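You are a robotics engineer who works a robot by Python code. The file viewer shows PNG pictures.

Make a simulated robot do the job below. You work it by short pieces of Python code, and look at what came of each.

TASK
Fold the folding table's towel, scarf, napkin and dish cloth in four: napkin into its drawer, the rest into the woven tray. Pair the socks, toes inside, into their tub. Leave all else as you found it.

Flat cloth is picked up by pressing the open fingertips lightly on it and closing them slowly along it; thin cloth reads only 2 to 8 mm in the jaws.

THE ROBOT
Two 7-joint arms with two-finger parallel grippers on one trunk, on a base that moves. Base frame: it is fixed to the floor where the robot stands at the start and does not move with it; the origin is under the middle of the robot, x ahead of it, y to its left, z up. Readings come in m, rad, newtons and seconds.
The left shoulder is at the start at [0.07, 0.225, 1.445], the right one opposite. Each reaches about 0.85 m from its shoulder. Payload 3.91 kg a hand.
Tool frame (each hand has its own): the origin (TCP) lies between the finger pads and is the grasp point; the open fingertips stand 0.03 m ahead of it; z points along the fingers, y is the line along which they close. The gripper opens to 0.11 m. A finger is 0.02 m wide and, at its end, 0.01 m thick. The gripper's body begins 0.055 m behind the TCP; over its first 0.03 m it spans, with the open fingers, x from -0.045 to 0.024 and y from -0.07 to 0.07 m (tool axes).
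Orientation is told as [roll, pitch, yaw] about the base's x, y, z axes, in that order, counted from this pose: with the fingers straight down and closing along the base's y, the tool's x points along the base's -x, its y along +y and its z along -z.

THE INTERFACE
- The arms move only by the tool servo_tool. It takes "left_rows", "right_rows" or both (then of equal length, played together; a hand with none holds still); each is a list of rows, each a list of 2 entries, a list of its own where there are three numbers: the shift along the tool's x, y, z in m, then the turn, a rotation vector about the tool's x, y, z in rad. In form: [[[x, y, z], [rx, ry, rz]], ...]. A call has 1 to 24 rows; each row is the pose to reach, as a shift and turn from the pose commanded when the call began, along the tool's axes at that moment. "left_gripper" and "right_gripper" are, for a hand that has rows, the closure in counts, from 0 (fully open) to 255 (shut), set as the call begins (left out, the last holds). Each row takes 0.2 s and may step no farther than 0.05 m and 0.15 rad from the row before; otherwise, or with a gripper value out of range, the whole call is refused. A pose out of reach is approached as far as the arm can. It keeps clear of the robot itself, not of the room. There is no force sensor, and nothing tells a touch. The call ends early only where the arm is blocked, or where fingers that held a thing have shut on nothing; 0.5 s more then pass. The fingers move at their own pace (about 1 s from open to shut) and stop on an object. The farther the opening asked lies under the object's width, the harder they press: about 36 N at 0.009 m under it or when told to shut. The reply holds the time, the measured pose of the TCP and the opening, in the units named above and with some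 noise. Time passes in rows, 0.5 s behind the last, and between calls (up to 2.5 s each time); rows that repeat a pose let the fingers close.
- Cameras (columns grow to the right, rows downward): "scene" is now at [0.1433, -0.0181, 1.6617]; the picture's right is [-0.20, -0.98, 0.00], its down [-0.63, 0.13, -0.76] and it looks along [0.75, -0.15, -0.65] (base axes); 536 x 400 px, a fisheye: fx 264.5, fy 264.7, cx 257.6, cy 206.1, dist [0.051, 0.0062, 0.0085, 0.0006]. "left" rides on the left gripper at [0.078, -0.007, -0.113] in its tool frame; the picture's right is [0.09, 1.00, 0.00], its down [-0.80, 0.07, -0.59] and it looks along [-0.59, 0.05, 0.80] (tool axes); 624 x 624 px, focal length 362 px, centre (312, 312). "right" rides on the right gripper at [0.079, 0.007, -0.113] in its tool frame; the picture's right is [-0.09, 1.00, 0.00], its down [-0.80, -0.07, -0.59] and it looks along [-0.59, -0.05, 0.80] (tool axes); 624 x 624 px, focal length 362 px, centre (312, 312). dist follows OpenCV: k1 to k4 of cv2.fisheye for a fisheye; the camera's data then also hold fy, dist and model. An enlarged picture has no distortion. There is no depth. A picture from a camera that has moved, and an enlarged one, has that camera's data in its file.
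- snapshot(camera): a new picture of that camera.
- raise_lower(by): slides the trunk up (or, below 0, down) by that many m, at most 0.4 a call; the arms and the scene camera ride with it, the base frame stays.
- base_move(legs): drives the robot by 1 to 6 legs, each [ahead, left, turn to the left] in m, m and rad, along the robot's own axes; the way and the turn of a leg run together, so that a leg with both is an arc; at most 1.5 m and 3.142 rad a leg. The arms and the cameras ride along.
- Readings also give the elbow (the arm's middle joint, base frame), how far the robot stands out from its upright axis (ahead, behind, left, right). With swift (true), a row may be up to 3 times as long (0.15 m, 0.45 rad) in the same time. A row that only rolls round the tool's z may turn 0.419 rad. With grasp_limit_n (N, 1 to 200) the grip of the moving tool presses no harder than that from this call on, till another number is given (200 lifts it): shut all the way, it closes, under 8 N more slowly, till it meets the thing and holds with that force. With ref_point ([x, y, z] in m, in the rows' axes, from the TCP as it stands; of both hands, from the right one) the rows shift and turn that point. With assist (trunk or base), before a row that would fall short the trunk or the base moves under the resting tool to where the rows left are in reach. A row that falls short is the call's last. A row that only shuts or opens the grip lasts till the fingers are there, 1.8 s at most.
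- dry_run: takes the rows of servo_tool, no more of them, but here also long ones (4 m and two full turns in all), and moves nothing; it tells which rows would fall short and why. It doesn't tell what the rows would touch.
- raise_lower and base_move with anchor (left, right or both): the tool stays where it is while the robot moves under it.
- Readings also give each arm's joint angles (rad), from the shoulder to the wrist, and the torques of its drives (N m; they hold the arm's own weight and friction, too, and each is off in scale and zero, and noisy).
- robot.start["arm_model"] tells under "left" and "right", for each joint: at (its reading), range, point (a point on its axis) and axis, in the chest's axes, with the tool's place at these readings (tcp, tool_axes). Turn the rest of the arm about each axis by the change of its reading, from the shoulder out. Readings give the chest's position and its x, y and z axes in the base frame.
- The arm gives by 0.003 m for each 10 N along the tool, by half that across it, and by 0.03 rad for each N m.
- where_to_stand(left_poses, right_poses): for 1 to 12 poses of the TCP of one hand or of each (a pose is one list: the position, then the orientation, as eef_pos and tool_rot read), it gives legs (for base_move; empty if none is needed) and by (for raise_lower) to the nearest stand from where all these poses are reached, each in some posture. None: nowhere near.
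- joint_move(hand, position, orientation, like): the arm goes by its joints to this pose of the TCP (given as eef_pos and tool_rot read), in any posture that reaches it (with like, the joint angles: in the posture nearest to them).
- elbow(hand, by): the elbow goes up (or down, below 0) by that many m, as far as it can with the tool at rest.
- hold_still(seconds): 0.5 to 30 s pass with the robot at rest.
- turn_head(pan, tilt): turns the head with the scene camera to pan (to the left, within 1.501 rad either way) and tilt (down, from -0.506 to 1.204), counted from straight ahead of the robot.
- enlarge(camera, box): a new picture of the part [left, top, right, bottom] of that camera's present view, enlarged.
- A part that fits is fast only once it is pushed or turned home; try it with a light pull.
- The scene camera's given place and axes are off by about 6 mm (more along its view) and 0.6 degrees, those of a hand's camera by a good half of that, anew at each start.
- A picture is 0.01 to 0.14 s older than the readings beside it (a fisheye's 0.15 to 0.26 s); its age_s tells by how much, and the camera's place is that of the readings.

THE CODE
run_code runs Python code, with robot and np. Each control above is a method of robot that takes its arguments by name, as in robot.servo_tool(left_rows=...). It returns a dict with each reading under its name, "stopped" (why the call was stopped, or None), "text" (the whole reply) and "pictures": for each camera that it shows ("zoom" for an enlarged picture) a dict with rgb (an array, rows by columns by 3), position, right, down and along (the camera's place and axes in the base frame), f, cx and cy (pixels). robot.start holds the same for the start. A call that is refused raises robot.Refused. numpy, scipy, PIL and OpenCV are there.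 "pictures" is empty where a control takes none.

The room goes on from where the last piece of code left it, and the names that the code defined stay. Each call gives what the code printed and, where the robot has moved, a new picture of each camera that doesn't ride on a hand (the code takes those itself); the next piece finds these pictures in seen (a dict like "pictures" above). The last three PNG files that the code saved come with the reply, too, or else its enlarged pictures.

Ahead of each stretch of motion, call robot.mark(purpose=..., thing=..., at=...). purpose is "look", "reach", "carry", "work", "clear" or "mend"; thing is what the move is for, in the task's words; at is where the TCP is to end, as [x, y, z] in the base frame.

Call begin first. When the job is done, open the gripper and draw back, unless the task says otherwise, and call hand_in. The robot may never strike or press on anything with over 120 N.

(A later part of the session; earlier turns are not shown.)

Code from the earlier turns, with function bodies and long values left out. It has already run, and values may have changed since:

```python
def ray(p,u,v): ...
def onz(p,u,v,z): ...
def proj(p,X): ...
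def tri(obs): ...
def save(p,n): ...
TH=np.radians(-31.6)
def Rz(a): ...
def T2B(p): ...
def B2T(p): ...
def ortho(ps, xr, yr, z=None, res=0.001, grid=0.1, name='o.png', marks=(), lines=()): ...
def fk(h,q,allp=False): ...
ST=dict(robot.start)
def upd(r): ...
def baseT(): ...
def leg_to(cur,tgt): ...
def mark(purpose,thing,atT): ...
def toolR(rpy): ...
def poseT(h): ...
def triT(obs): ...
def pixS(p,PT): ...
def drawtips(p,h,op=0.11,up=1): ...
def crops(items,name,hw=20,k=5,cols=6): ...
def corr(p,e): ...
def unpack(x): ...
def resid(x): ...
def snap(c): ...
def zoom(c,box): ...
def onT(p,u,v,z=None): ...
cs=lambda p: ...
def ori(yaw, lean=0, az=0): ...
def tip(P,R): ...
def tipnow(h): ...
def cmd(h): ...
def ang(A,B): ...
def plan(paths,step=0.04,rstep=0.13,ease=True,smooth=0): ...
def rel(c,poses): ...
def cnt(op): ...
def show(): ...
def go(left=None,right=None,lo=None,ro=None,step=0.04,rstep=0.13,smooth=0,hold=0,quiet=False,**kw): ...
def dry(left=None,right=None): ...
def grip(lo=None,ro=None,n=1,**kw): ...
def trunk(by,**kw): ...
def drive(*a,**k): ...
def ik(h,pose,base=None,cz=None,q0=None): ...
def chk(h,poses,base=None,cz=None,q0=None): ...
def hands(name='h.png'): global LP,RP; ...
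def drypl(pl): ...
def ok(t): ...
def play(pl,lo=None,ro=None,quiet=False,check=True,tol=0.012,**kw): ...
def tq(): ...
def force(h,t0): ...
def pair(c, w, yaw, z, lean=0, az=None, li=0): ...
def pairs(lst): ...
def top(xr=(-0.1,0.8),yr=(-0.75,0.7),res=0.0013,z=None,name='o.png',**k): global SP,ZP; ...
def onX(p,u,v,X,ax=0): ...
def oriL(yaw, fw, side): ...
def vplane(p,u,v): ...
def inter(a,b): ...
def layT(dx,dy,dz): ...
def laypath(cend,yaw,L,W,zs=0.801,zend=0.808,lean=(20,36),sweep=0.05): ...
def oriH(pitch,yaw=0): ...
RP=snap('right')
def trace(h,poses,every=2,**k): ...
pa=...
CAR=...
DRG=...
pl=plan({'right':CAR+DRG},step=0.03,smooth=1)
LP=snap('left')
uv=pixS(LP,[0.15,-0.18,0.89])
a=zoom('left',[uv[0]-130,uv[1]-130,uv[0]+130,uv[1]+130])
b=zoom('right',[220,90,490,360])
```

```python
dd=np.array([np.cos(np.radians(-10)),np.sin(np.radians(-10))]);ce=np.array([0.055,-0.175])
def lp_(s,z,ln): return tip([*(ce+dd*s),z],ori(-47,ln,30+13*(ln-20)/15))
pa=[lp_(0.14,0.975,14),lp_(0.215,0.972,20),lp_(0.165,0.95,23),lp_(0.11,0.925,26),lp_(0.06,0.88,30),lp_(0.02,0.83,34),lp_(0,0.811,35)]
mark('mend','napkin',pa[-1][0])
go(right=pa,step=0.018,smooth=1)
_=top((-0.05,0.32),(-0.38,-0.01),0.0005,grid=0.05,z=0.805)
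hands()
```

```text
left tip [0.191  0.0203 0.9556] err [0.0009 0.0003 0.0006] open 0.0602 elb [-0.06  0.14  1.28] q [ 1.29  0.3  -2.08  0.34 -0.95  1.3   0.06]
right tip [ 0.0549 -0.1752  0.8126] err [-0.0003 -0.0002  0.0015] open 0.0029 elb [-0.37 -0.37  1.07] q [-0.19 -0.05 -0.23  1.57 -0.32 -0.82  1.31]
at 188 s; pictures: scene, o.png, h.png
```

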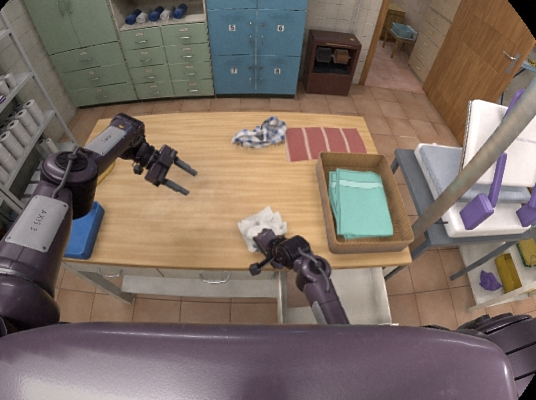

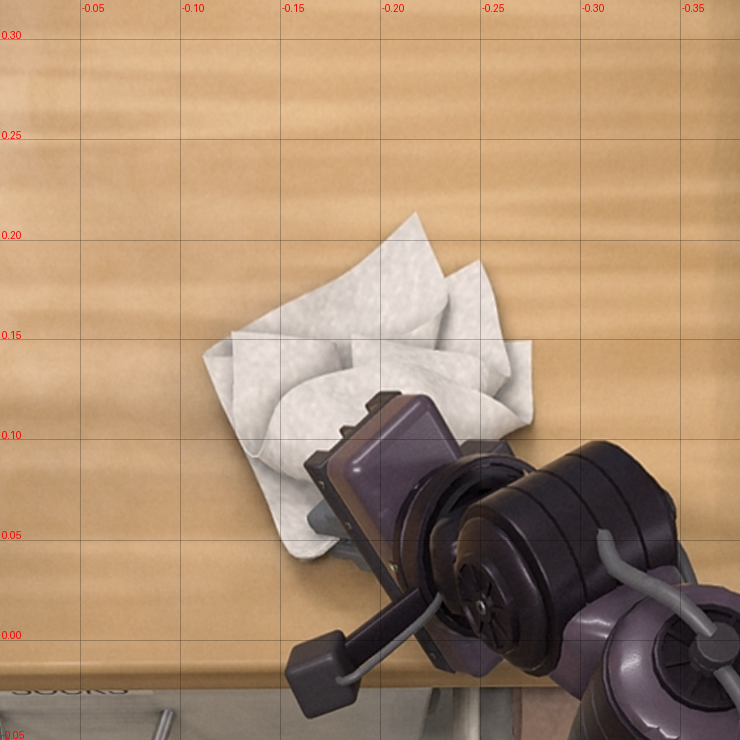

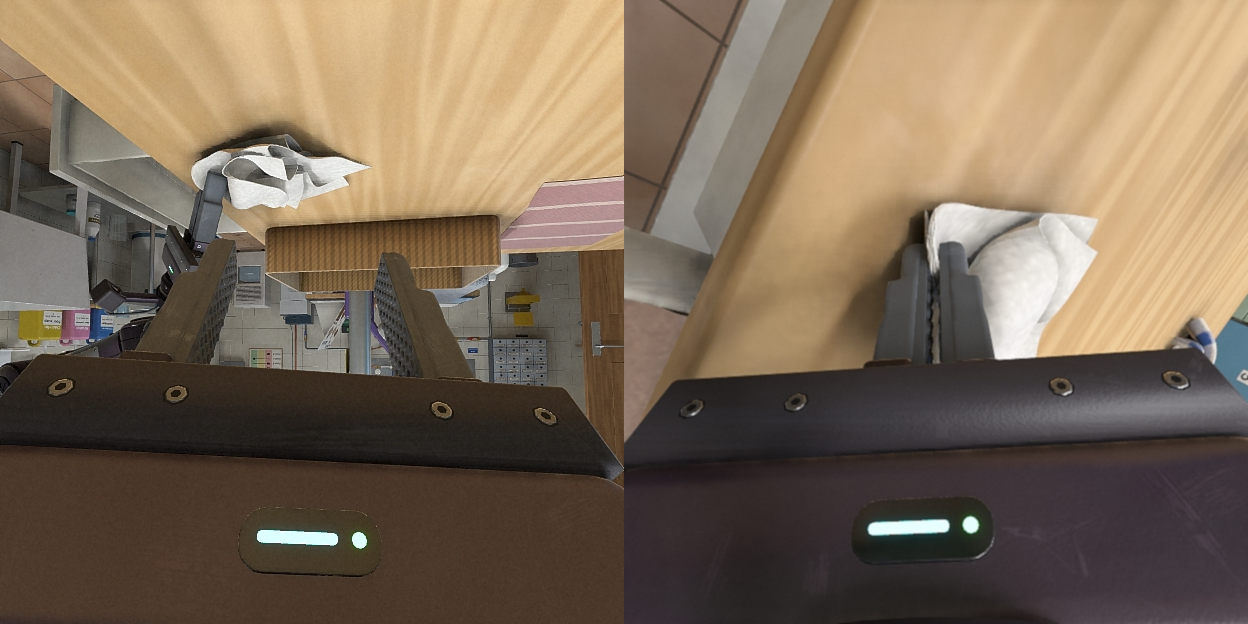

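```python
show(); print(baseT(),ST['chest position'])
SP=snap('scene');uv=pixS(SP,[0.13,-0.195,0.81]);Z=zoom('scene',[uv[0]-32,uv[1]-32,uv[0]+32,uv[1]+32]);save(Z,'z.png')
a=zoom('left',[185,70,385,270]);save(np.rot90(a['rgb'],2),'h.png');ZL=a
b=zoom('right',[280,170,500,390]);save(b,'a.png');ZR=b
```

```text
left tip [0.191  0.0203 0.9556] err [0.0009 0.0003 0.0006] open 0.0602 elb [-0.06  0.14  1.28] q [ 1.29  0.3  -2.08  0.34 -0.95  1.3   0.06]
right tip [ 0.0549 -0.1752  0.8126] err [-0.0003 -0.0002  0.0015] open 0.0029 elb [-0.37 -0.37  1.07] q [-0.19 -0.05 -0.23  1.57 -0.32 -0.82  1.31]
[-0.4064 -0.1602  0.0095] [0.2374, -0.3666, 1.3717]
at 188 s; pictures: z.png, h.png, a.png
```

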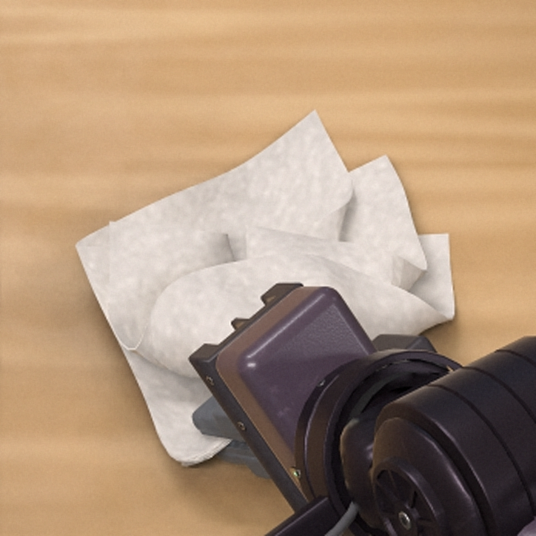

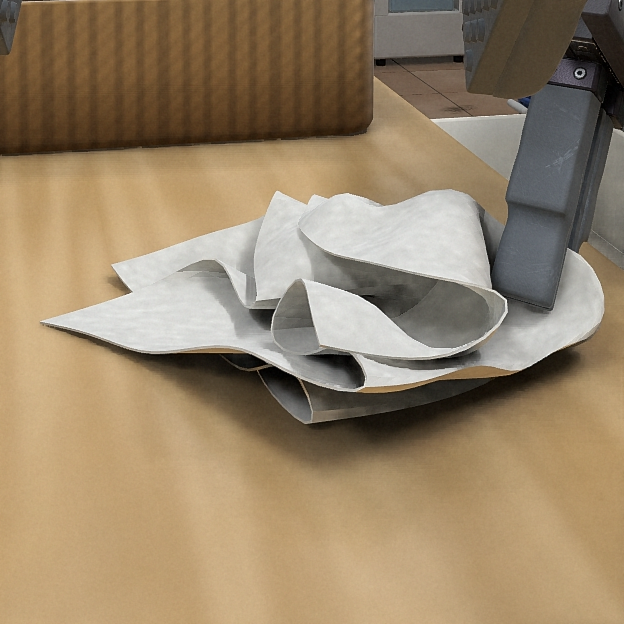

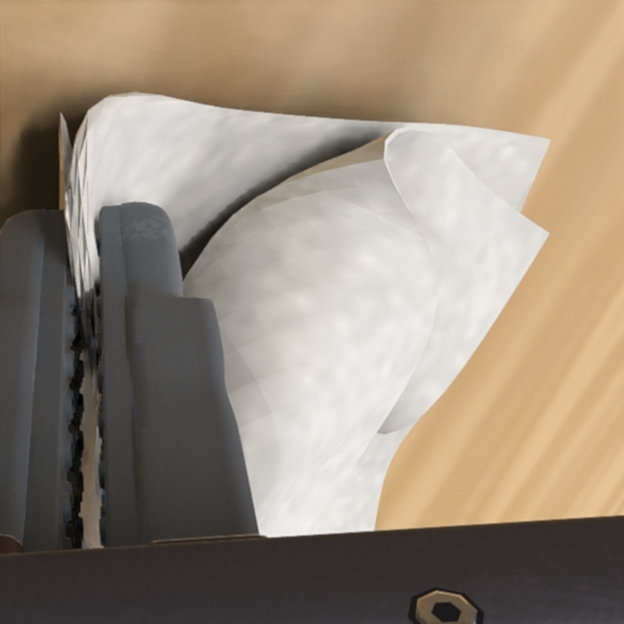

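```python
ur=lambda u,v:(623-u,623-v)
print('P1',triT([(Z,110,220),(ZL,*ur(303,279))]),triT([(Z,110,220),(ZL,*ur(303,279)),(ZR,548,235)]))
print('P2',triT([(Z,315,110),(ZL,*ur(40,323))]))
print('P3',triT([(Z,387,155),(ZL,*ur(111,265))]))
print('lobe near',triT([(Z,135,350),(ZL,*ur(506,305))]))
print('lobe far',triT([(Z,228,236),(ZL,*ur(272,320))]))
print('creaseA',triT([(Z,76,243),(ZL,*ur(364,385))]))
```

```text
P1 (array([ 0.1388, -0.1303,  0.844 ]), array([0.0059, 0.0059])) (array([ 0.1378, -0.1301,  0.8391]), array([0.0031, 0.0096, 0.007 ]))
P2 (array([ 0.2178, -0.2185,  0.7994]), array([0.0005, 0.0005]))
P3 (array([ 0.1904, -0.2503,  0.8052]), array([0.0005, 0.0005]))
lobe near (array([ 0.0785, -0.1396,  0.8307]), array([0.0004, 0.0004]))
lobe far (array([ 0.1428, -0.1782,  0.8132]), array([0.0001, 0.0001]))
creaseA (array([ 0.1316, -0.1128,  0.8247]), array([0.0004, 0.0004]))
at 188 s; pictures: none, as the robot has not moved
```

```python
P1=np.array([0.137,-0.130,0.842])
for yw,az,ln in((-10,-100,58),(170,-100,58),(0,-90,58),(180,-90,58)):
    R=ori(yw,ln,az);gz=R[:,2]
    pa=[tip(P1-gz*0.075+[0,0,0.01],R),tip(P1-gz*0.02,R),tip(P1+gz*0.024,R)]
    pl=plan({'left':pa},step=0.03);print(yw,len(pl['left']),drypl(pl)[:250])
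    q,e,pts=ik('left',pa[-1],q0=[0.5,0.6,-1.2,1.0,-0.5,-0.8,0]);print(np.round(q,2),e,pts[3])
```

```text
-10 18 every row is in reach
[ 0.92  0.01 -2.07  0.16 -0.14  1.22  2.35] 0.0005835057562703192 [-0.1042  0.0547  1.1839]
170 16 every row is in reach
[ 0.92  0.03 -2.12  0.19 -0.01  1.21 -0.67] 0.0003135844255614762 [-0.1047  0.0611  1.183 ]
0 19 every row is in reach
[ 0.91  0.12 -1.53  0.32 -0.77  0.85  1.76] 0.00013376041026333965 [-0.1003  0.0844  1.1895]
180 16 every row is in reach
[ 0.96  0.26 -1.88  0.62 -0.24  0.87 -0.84] 4.168259185000341e-05 [-0.1     0.1273  1.1996]
at 188 s; pictures: scene
```

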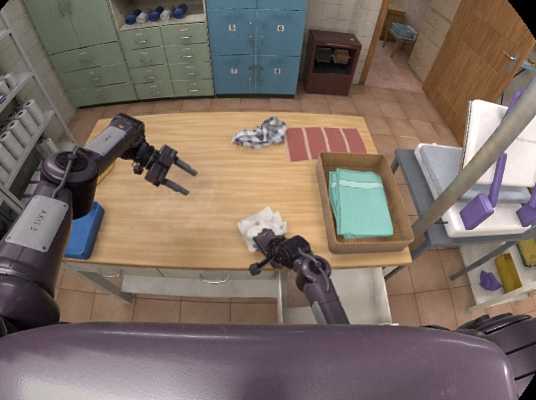

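```python
RL1=ori(175,58,-95);gz=RL1[:,2]
mark('mend','napkin',P1)
go(left=[tip(P1-gz*0.075+[0,0,0.01],RL1),tip(P1-gz*0.018+[0,0,0.002],RL1)],lo=0.026,step=0.03,smooth=1)
LP=snap('left');save(LP,'h.png');print(pixS(LP,P1),pixS(LP,P1+gz*0.024))
a=zoom('left',[220,170,420,370]);save(a,'z.png')
```

```text
left tip [ 0.1381 -0.1138  0.8553] err [-0.0003  0.001   0.0018] open 0.0262 elb [-0.09  0.15  1.22] q [ 1.03  0.35 -1.82  0.66 -0.46  0.95 -1.05]
right tip [ 0.0548 -0.176   0.8122] err [-0.0003 -0.001   0.0011] open 0.0029 elb [-0.37 -0.37  1.07] q [-0.19 -0.05 -0.23  1.56 -0.32 -0.83  1.31]
[305.3793 244.8809] [306.0506 225.2208]
at 192 s; pictures: scene, h.png, z.png
```

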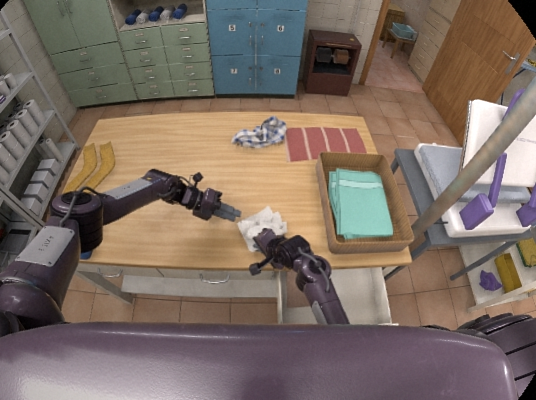

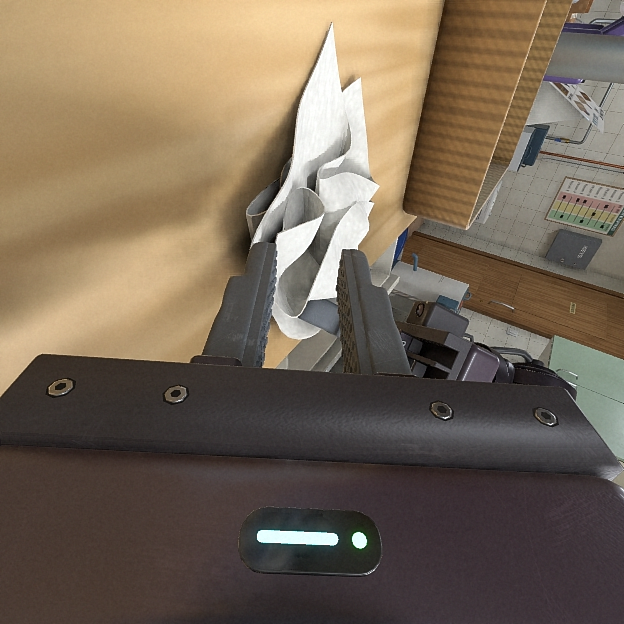

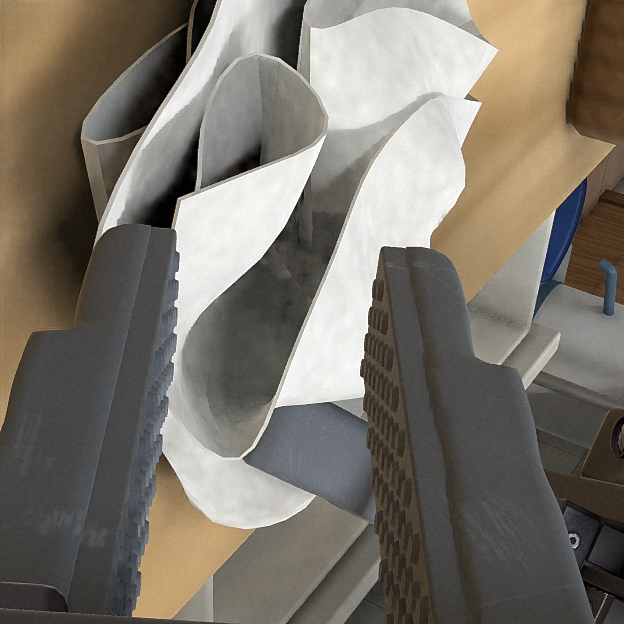

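```python
ZL2=a
print('P1',triT([(Z,110,220),(ZL2,177,198)]),triT([(Z,110,220),(ZL2,177,198),(ZR,548,235)]),triT([(ZL2,177,198),(ZR,548,235)]))
P1n=triT([(Z,110,220),(ZL2,177,198),(ZR,548,235)])[0];print(ur(*pixS(ZL,P1n)))
print('top of loop',triT([(ZL,*ur(303,279)),(ZL2,326,125)]))
print('crease A',pixS(ZL2,[0.1316,-0.1128,0.8247]),'near lobe',pixS(ZL2,[0.0785,-0.1396,0.8307]))
```

```text
P1 (array([ 0.1409, -0.1267,  0.828 ]), array([0.0009, 0.0009])) (array([ 0.1411, -0.1264,  0.8288]), array([0.0009, 0.0013, 0.0009])) (array([ 0.1414, -0.1257,  0.8289]), array([0.001, 0.001]))
(np.float64(316.7930073129764), np.float64(348.6888244483483))
top of loop (array([ 0.133 , -0.1765,  0.8263]), array([0.0007, 0.0007]))
crease A [112.2252 275.8556] near lobe [236.7803 453.469 ]
at 192 s; pictures: none, as the robot has not moved
```

```python
up=RL1[:,1]*np.sign(RL1[2,1]);off=up*0.013
go(left=[tip(np.array([0.134,-0.117,0.836])+off,RL1),tip(np.array([0.134,-0.119,0.820])+off,RL1),tip(np.array([0.132,-0.151,0.819])+off,RL1)],step=0.008)
a=zoom('left',[220,170,420,370]);save(a,'z.png')
SP=snap('scene');uv=pixS(SP,[0.13,-0.17,0.81]);Z=zoom('scene',[uv[0]-32,uv[1]-32,uv[0]+32,uv[1]+32]);save(Z,'h.png')
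```

```text
left tip [ 0.1313 -0.1574  0.8312] err [-0.0001  0.0005  0.0012] open 0.0262 elb [-0.1   0.11  1.2 ] q [ 0.97  0.21 -1.83  0.53 -0.41  0.94 -1.02]
right tip [ 0.0548 -0.1763  0.8122] err [-0.0003 -0.0013  0.0011] open 0.0029 elb [-0.37 -0.37  1.07] q [-0.19 -0.05 -0.23  1.56 -0.32 -0.83  1.31]
at 194 s; pictures: scene, z.png, h.png
```

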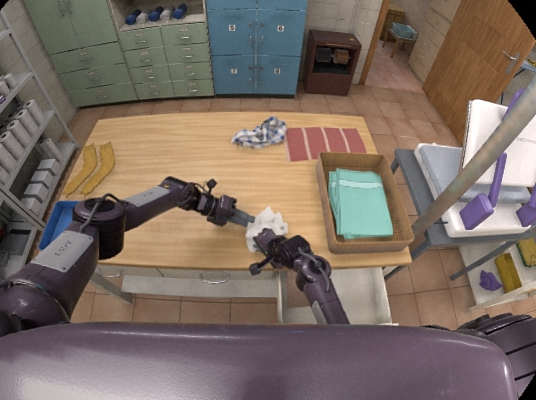

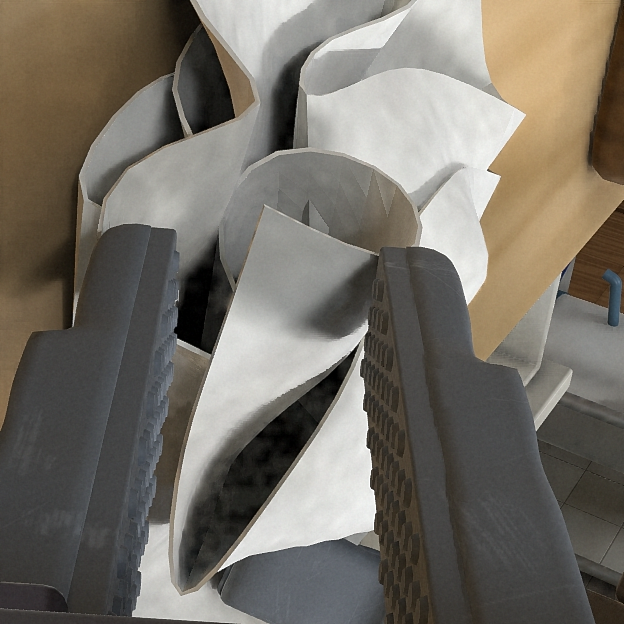

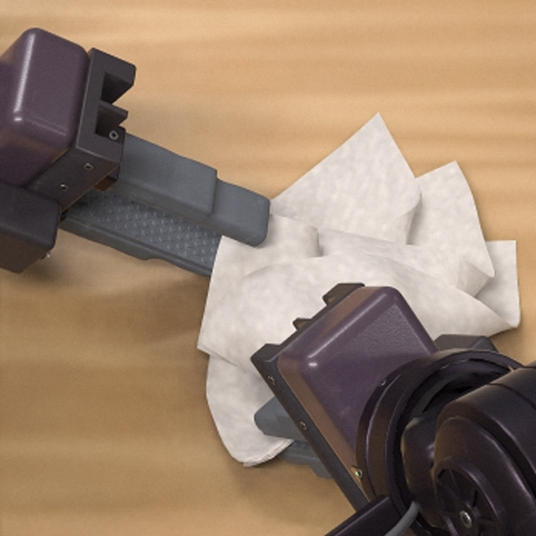

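```python
P1n,e=triT([(Z,220,236),(a,265,205)]);P,R=poseT('left');print(P1n,e,R.T@(P1n-P))
for uv in[(330,235),(215,370)]:print(uv)
```

```text
[ 0.1412 -0.1532  0.8254] [0.0064 0.0064] [ 0.0095 -0.0076  0.0288]
(330, 235)
(215, 370)
at 194 s; pictures: none, as the robot has not moved
```

```python
c=cmd('left')
go(left=(c[0]+gz*0.004+[0,0,0.001],c[1]),quiet=True)
grip(lo=0,grasp_limit_n=25)
a=zoom('left',[220,170,420,370]);save(a,'z.png')
if ST['left_opening']>0.0008:
    go(right=tip([0.053,-0.177,0.816],ori(-47,33,43)),ro=0.025,hold=1,quiet=True)
    go(left=[tip([0.13,-0.14,0.85],RL1),tip([0.12,-0.08,0.88],RL1),tip([0.12,-0.04,0.88],RL1)],right=[tip([0.04,-0.195,0.845],ori(-47,30,43)),tip([0.04,-0.27,0.90],ori(-20,20,20)),tip([0.07,-0.32,0.92],ori(0,15,0))],step=0.02,smooth=1)
_=top((-0.05,0.32),(-0.38,0.05),0.0005,grid=0.05,z=0.805)
```

```text
left tip [ 0.1313 -0.1605  0.83  ] err [0.0002 0.0007 0.0011] open 0.0019 elb [-0.1  0.1  1.2] q [ 0.97  0.2  -1.84  0.51 -0.4   0.95 -1.02]
right tip [ 0.0548 -0.1764  0.8122] err [-0.0003 -0.0013  0.0011] open 0.0029 elb [-0.37 -0.37  1.07] q [-0.19 -0.05 -0.23  1.56 -0.32 -0.83  1.31]
left tip [ 0.1196 -0.0387  0.8815] err [-0.0004  0.0013  0.0014] open 0.0019 elb [-0.11  0.22  1.25] q [ 1.08  0.59 -1.83  0.89 -0.51  0.96 -1.11]
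right tip [ 0.0689 -0.3195  0.9212] err [-0.0011  0.0007  0.0012] open 0.025 elb [-0.32 -0.4   1.07] q [-0.01  0.04 -0.07  1.84 -0.77 -1.56  0.85]
at 202 s; pictures: scene, z.png, o.png
```

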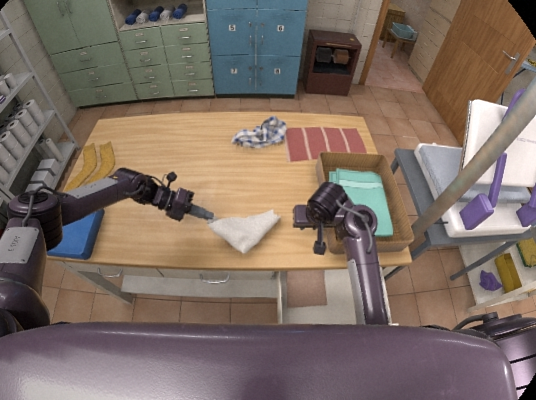

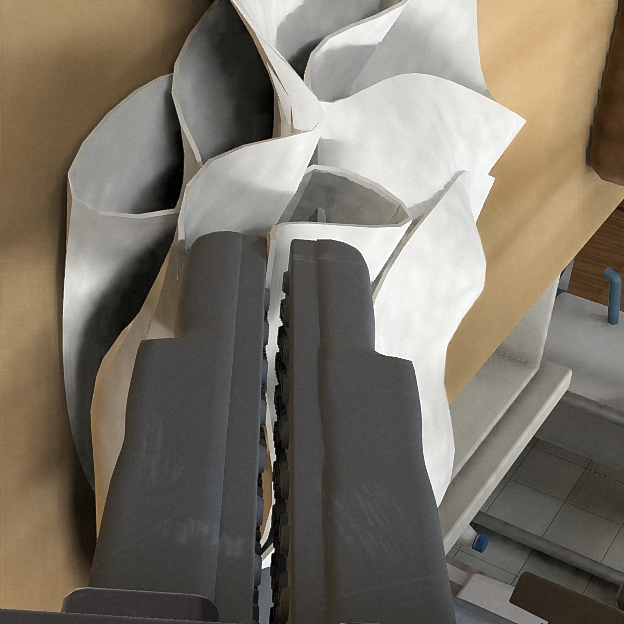

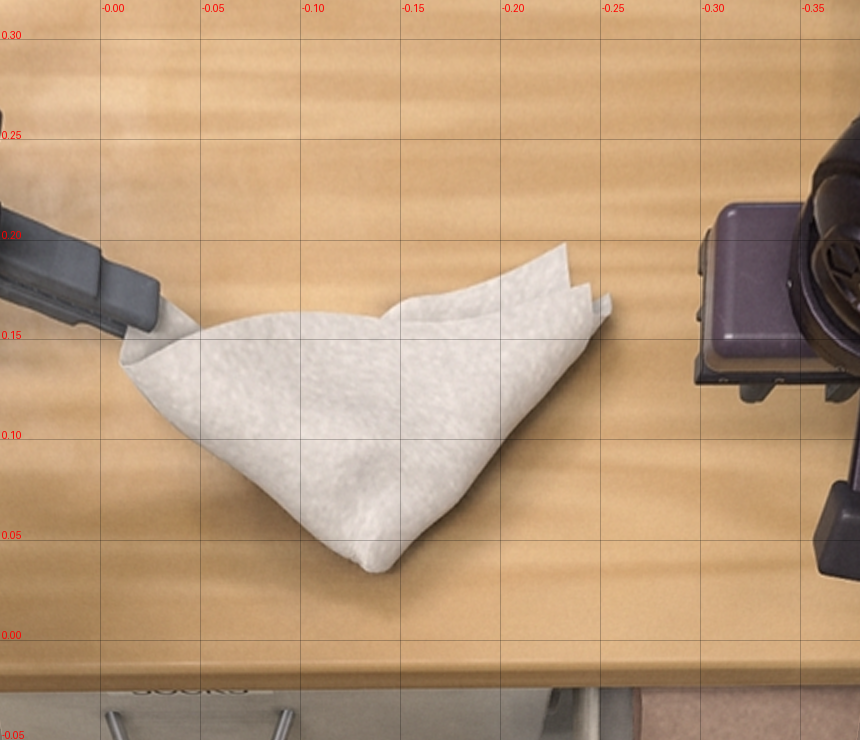

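```python
SP=snap('scene');uv=pixS(SP,[0.15,-0.2,0.81]);Z=zoom('scene',[uv[0]-25,uv[1]-25,uv[0]+25,uv[1]+25]);save(Z,'z.png')
hands()
uv=pixS(LP,[0.17,-0.2,0.81]);a=zoom('left',[uv[0]-90,uv[1]-90,uv[0]+90,uv[1]+90]);save(np.rot90(a['rgb'],1),'a.png');ZL=a
```

```text
Traceback (most recent call last):
  File "code90", line 4, in <module>
    uv=pixS(LP,[0.17,-0.2,0.81]);a=zoom('left',[uv[0]-90,uv[1]-90,uv[0]+90,uv[1]+90]);save(np.rot90(a['rgb'],1),'a.png');ZL=a
                                   ~~~~^^^^^^^^^^^^^^^^^^^^^^^^^^^^^^^^^^^^^^^^^^^^^^
  File "code15", line 7, in zoom
    def zoom(c,box): return corr(robot.enlarge(camera=c,box=[float(b) for b in box])['pictures']['zoom'],CAL[c])
                                 ~~~~~~~~~~~~~^^^^^^^^^^^^^^^^^^^^^^^^^^^^^^^^^^^^^^
Refused: -15.691807040894645 is not a number from 0 to 624
at 202 s; pictures: z.png, h.png
```

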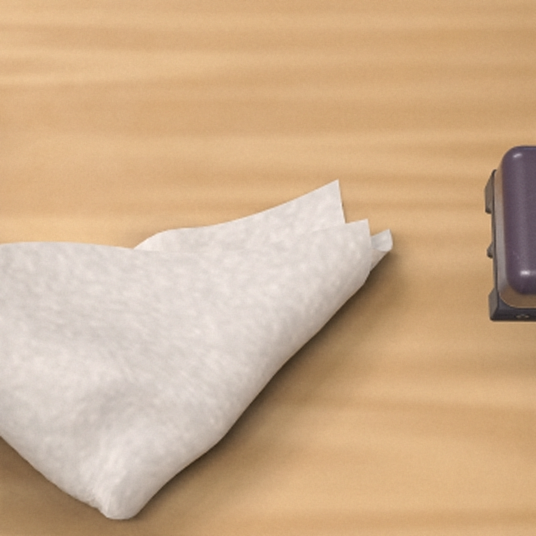

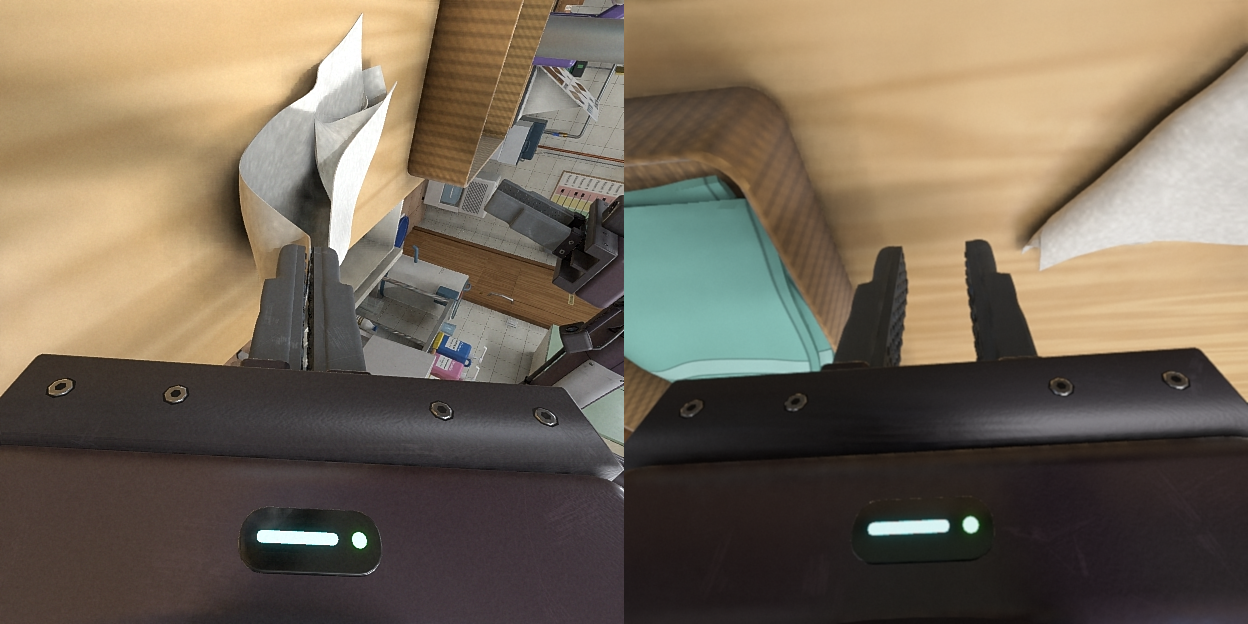

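```python
def zbox(c,uv,hw):
    Wd,H=(536,400) if c=='scene' else (624,624)
    u=float(np.clip(uv[0],hw,Wd-hw));v=float(np.clip(uv[1],hw,H-hw)); return zoom(c,[u-hw,v-hw,u+hw,v+hw])
ZL=zbox('left',[330,120],120);save(ZL,'a.png')
ZR=zbox('right',[430,230],70);save(ZR,'b.png')
print('top',triT([(Z,367,218),(LP,397,81)]),triT([(Z,367,218),(RP,1040-624,270)]))
print('low',triT([(Z,338,180),(LP,362,13)]))
print('third',triT([(Z,388,229),(LP,380,66)]))
```

```text
top (array([ 0.1634, -0.243 ,  0.831 ]), array([0.0005, 0.0005])) (array([ 0.1608, -0.2437,  0.8379]), array([0.0023, 0.0023]))
low (array([ 0.203 , -0.2337,  0.799 ]), array([0.0009, 0.0009]))
third (array([ 0.1703, -0.2542,  0.8101]), array([0.0006, 0.0006]))
at 202 s; pictures: a.png, b.png
```

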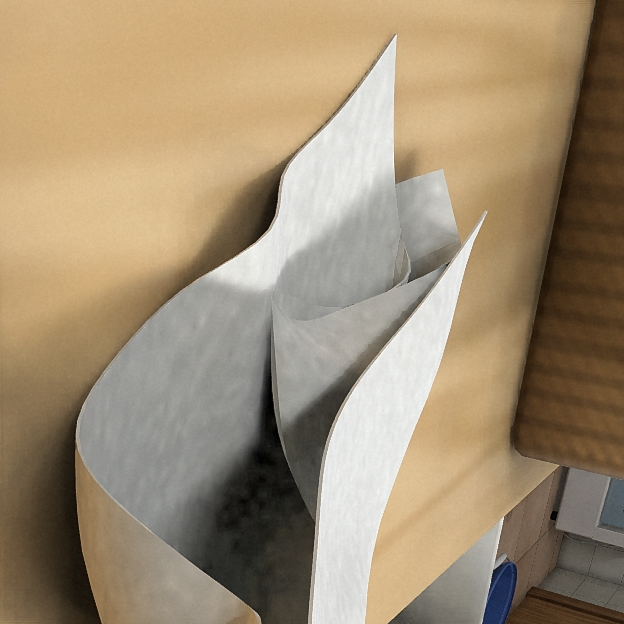

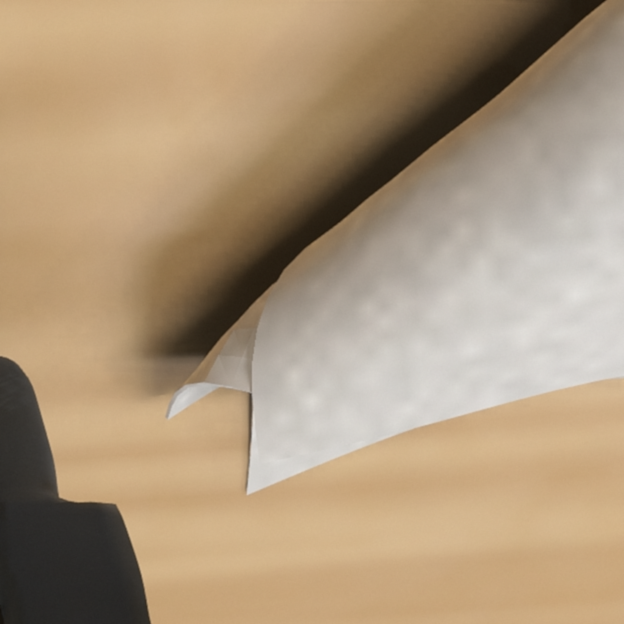

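```python
Q=np.array([0.179,-0.2096]);Ro=ori(22,8,22)
mark('mend','napkin',[*Q,0.83])
go(right=[tip([0.165,-0.25,0.885],ori(18,12,15)),tip([Q[0]+0.002,Q[1],0.85],Ro),tip([*Q,0.812],Ro),tip([*Q,0.8008],Ro)],ro=0.04,step=0.02,smooth=0)
RP=snap('right');save(RP,'a.png')
grip(ro=0,grasp_limit_n=25)
RP=snap('right');save(RP,'b.png')
```

```text
left tip [ 0.1196 -0.0389  0.8817] err [-0.0004  0.0012  0.0016] open 0.0019 elb [-0.11  0.22  1.25] q [ 1.08  0.6  -1.83  0.9  -0.51  0.96 -1.11]
right tip [ 0.18   -0.2098  0.8029] err [ 0.0008 -0.0002  0.0021] open 0.0398 elb [-0.15 -0.37  1.14] q [ 0.6  -0.02 -0.49  0.77 -0.56 -1.1   0.59]
left tip [ 0.1195 -0.0389  0.8816] err [-0.0004  0.0012  0.0015] open 0.0019 elb [-0.11  0.22  1.25] q [ 1.08  0.59 -1.83  0.9  -0.51  0.96 -1.11]
right tip [ 0.1803 -0.209   0.8028] err [0.0013 0.0006 0.002 ] open 0.0 elb [-0.15 -0.37  1.14] q [ 0.61 -0.03 -0.48  0.76 -0.56 -1.1   0.59]
at 210 s; pictures: scene, a.png, b.png
```

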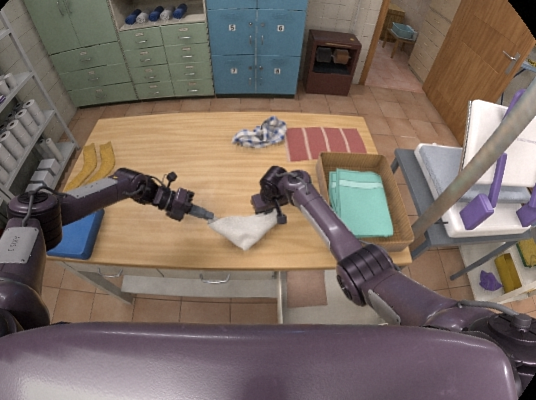

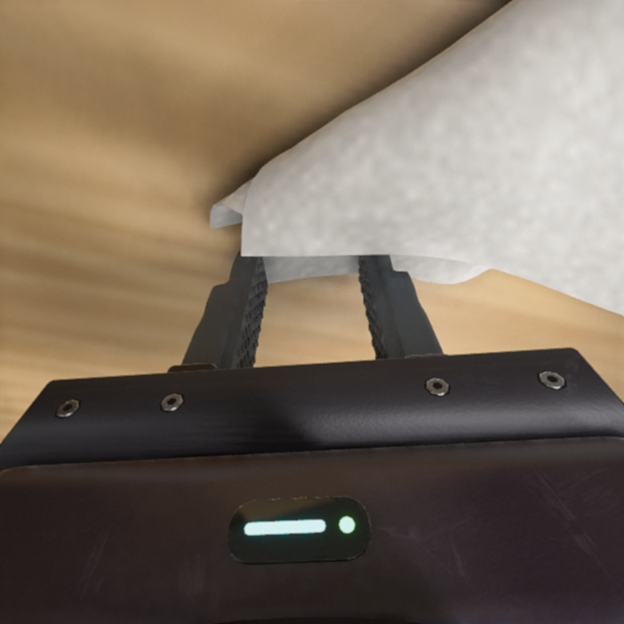

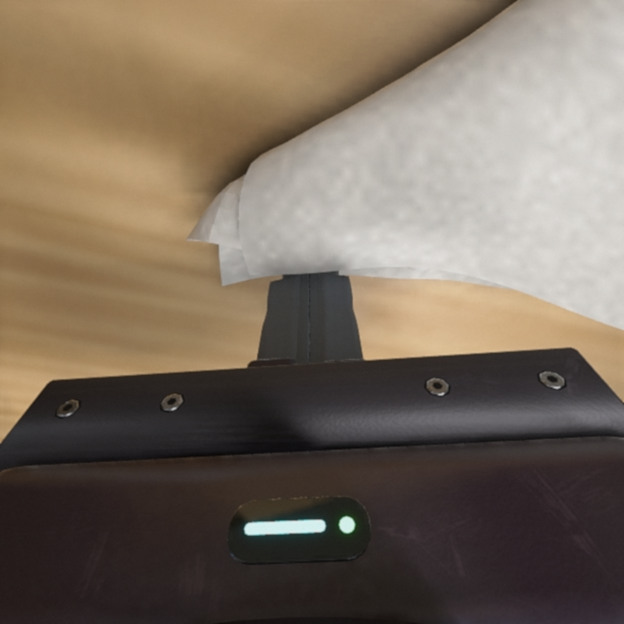

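```python
hands()
print(onT(RP,220,285,0.801),onT(RP,268,277,0.801),onT(RP,380,277,0.803))
_=ortho([RP],(0.08,0.28),(-0.32,-0.08),z=0.801,res=0.0004,grid=0.02,name='o.png',marks=[Q])
ZL=zbox('left',[350,100],100);save(ZL,'a.png')
```

```text
[ 0.2055 -0.2465  0.801 ] [ 0.1944 -0.2258  0.801 ] [ 0.1783 -0.1769  0.803 ]
at 210 s; pictures: h.png, o.png, a.png
```

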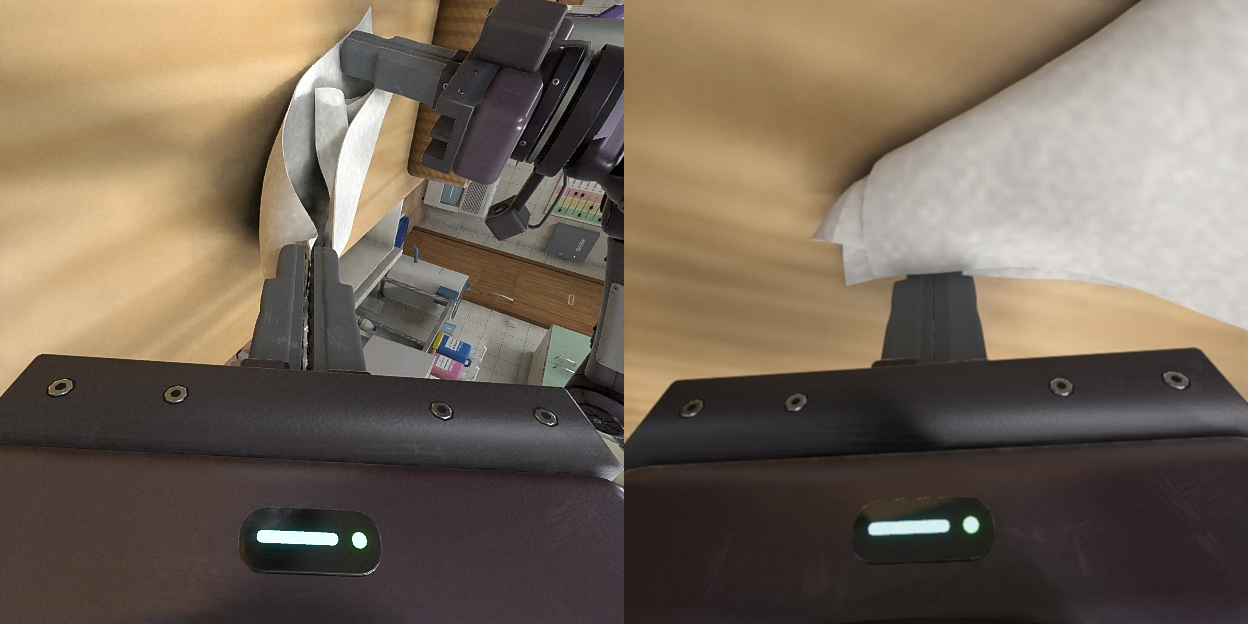

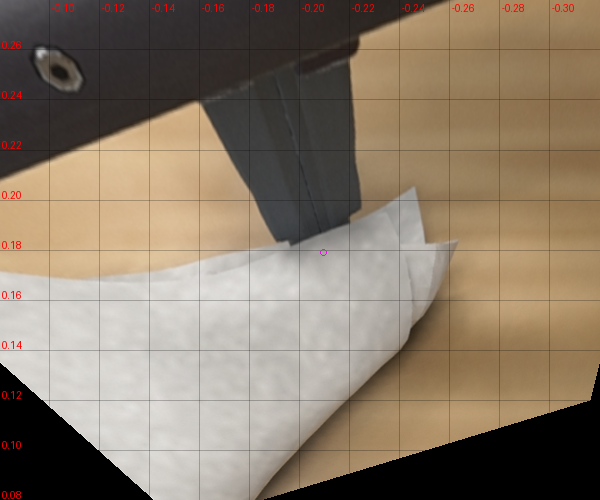

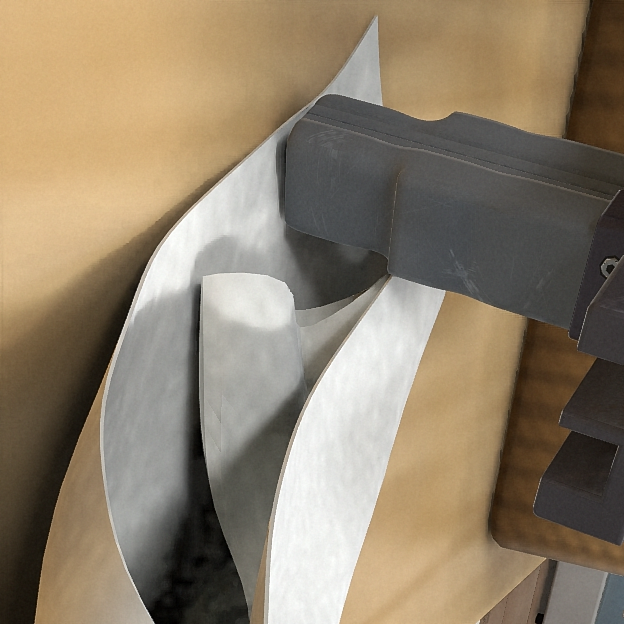

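```python
go(right=[tip([0.208,-0.215,0.8008],Ro)],step=0.012,quiet=True)
go(right=[tip([0.208,-0.215,0.816],Ro)],quiet=True)
go(right=[tip([0.208,-0.212,0.822],Ro)],ro=0.062,hold=1)
hands()
_=ortho([RP],(0.10,0.30),(-0.32,-0.08),z=0.801,res=0.0004,grid=0.02,name='o.png',marks=[(0.208,-0.212)])
```

```text
left tip [ 0.1199 -0.039   0.8814] err [-0.0001  0.001   0.0013] open 0.0019 elb [-0.11  0.22  1.25] q [ 1.08  0.6  -1.83  0.9  -0.51  0.96 -1.11]
right tip [ 0.2069 -0.212   0.8226] err [-0.001   0.0002  0.0006] open 0.0619 elb [-0.13 -0.36  1.16] q [ 0.71 -0.06 -0.45  0.65 -0.56 -1.11  0.55]
at 213 s; pictures: scene, h.png, o.png
```

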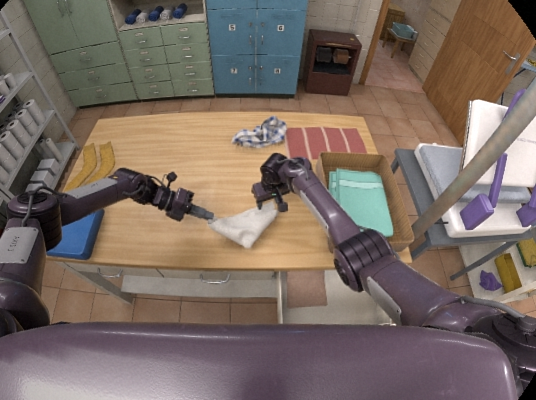

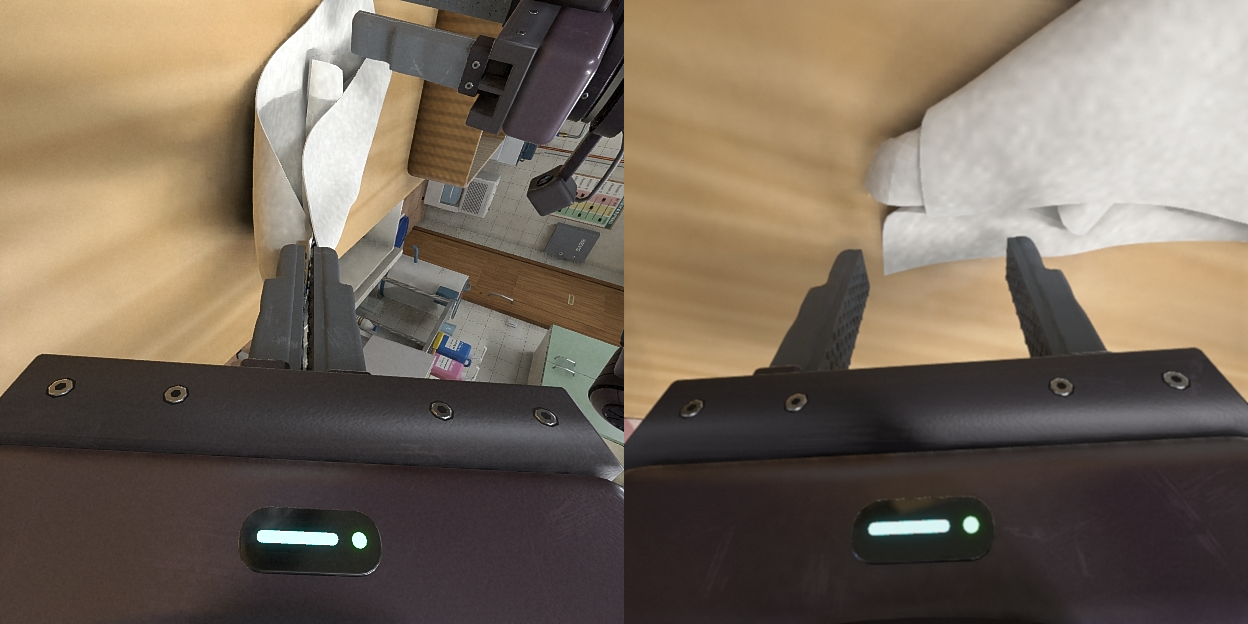

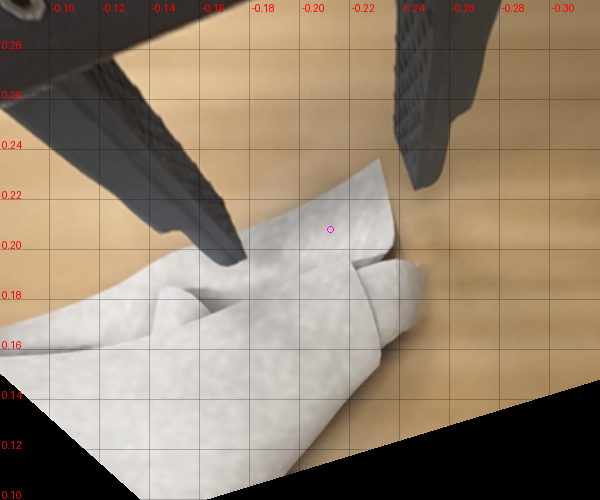

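```python
Q=np.array([0.2055,-0.1995]);Ro=ori(25,7,25)
go(right=[tip([*Q,0.812],Ro),tip([*Q,0.8000],Ro)],step=0.012)
grip(ro=0,grasp_limit_n=25)
hands()
```

```text
left tip [ 0.1194 -0.0388  0.8819] err [-0.0005  0.0012  0.0018] open 0.0019 elb [-0.11  0.22  1.25] q [ 1.08  0.6  -1.83  0.9  -0.51  0.96 -1.11]
right tip [ 0.2065 -0.1984  0.8031] err [0.0009 0.001  0.0031] open 0.0622 elb [-0.11 -0.34  1.18] q [ 0.79 -0.12 -0.48  0.44 -0.49 -1.01  0.45]
left tip [ 0.1198 -0.0393  0.8814] err [-0.0003  0.0008  0.0013] open 0.0019 elb [-0.11  0.22  1.25] q [ 1.08  0.59 -1.83  0.9  -0.51  0.95 -1.11]
right tip [ 0.2065 -0.1982  0.8025] err [0.001  0.0014 0.0025] open 0.0 elb [-0.11 -0.34  1.18] q [ 0.79 -0.12 -0.48  0.42 -0.48 -1.01  0.45]
at 220 s; pictures: scene, h.png
```

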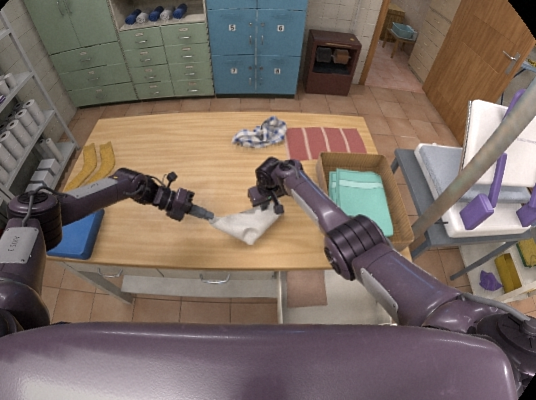

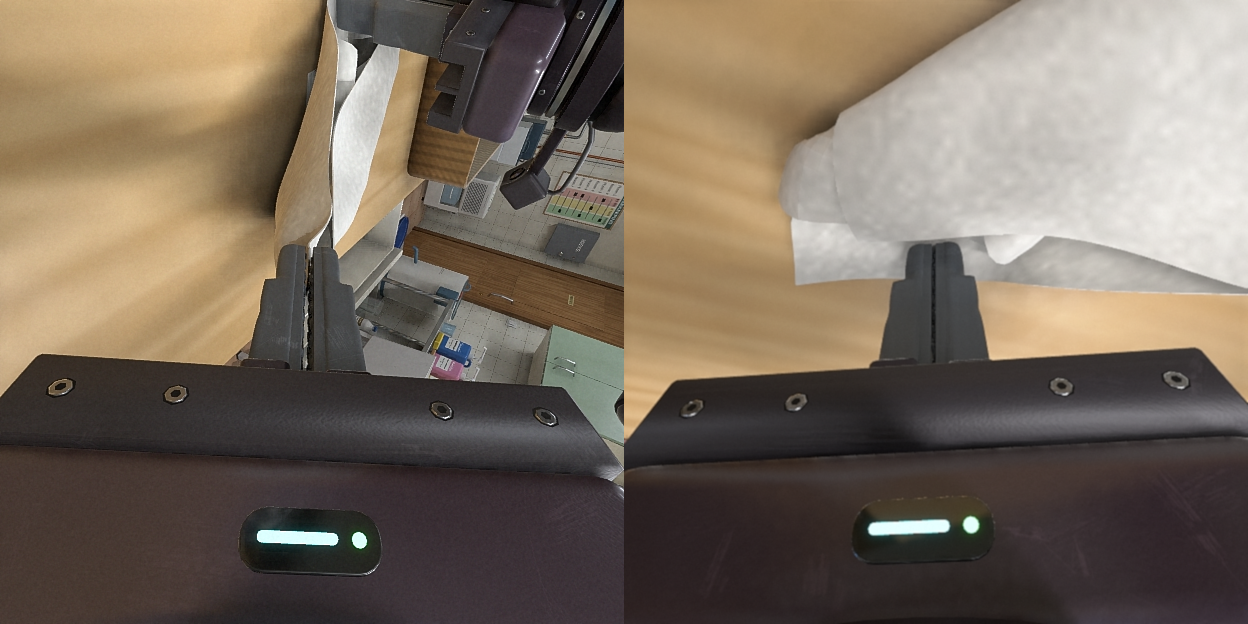

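```python
P,R=poseT('right');print(R[:,1],cmd('right')[1][:,1], LAST['right_tool_rot'])
q=ST['right_joint angles'];p,r=fk('right',q);C=np.array(ST['chest axes']).T;print(Rz(-TH)@C@r[:,1])
_=ortho([RP],(0.10,0.30),(-0.32,-0.08),z=0.801,res=0.0004,grid=0.02,name='o.png',marks=[Q])
SP=snap('scene');Z=zbox('scene',pixS(SP,[0.16,-0.17,0.81]),35);save(Z,'z.png')
```

```text
[-0.4189  0.908  -0.002 ] [-0.4226  0.9063  0.    ] [-0.002, -0.12, -0.119]
[-0.4185  0.9082 -0.0036]
at 220 s; pictures: o.png, z.png
```

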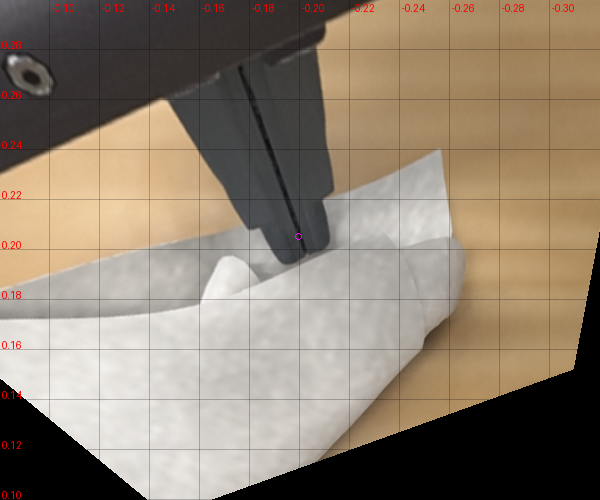

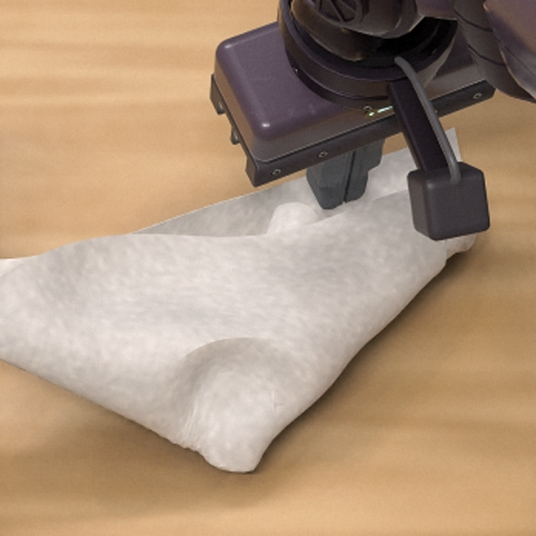

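```python
tipP=np.array([0.240,-0.257]);e=np.array([-0.375,0.927]);n=np.array([-0.927,-0.375])
Q=tipP+e*0.046+n*0.014;print(Q)
Ro=ori(22)
go(right=[tip([0.2055,-0.1995,0.82],ori(25,7,25)),tip([*Q,0.875],ori(22,3,22))],ro=0.058,step=0.02,quiet=True)
trunk(-0.05)
go(right=[tip([*Q,0.815],Ro)],step=0.012)
hands()
_=ortho([RP],(0.10,0.30),(-0.32,-0.08),z=0.801,res=0.0004,grid=0.02,name='o.png',marks=[Q,Q+e*0.034,Q-e*0.034])
```

```text
[ 0.2098 -0.2196]
chest z 1.3213
left tip [ 0.1194 -0.0394  0.8318] err [0. 0. 0.] open 0.0019 elb [-0.11  0.22  1.19] q [ 1.08  0.6  -1.8   0.9  -0.55  0.95 -1.14]
right tip [ 0.211  -0.2196  0.8146] err [ 0.0013  0.     -0.0004] open 0.0574 elb [-0.1  -0.35  1.14] q [ 0.85 -0.11 -0.33  0.51 -0.67 -1.29  0.56]
at 223 s; pictures: scene, h.png, o.png
```

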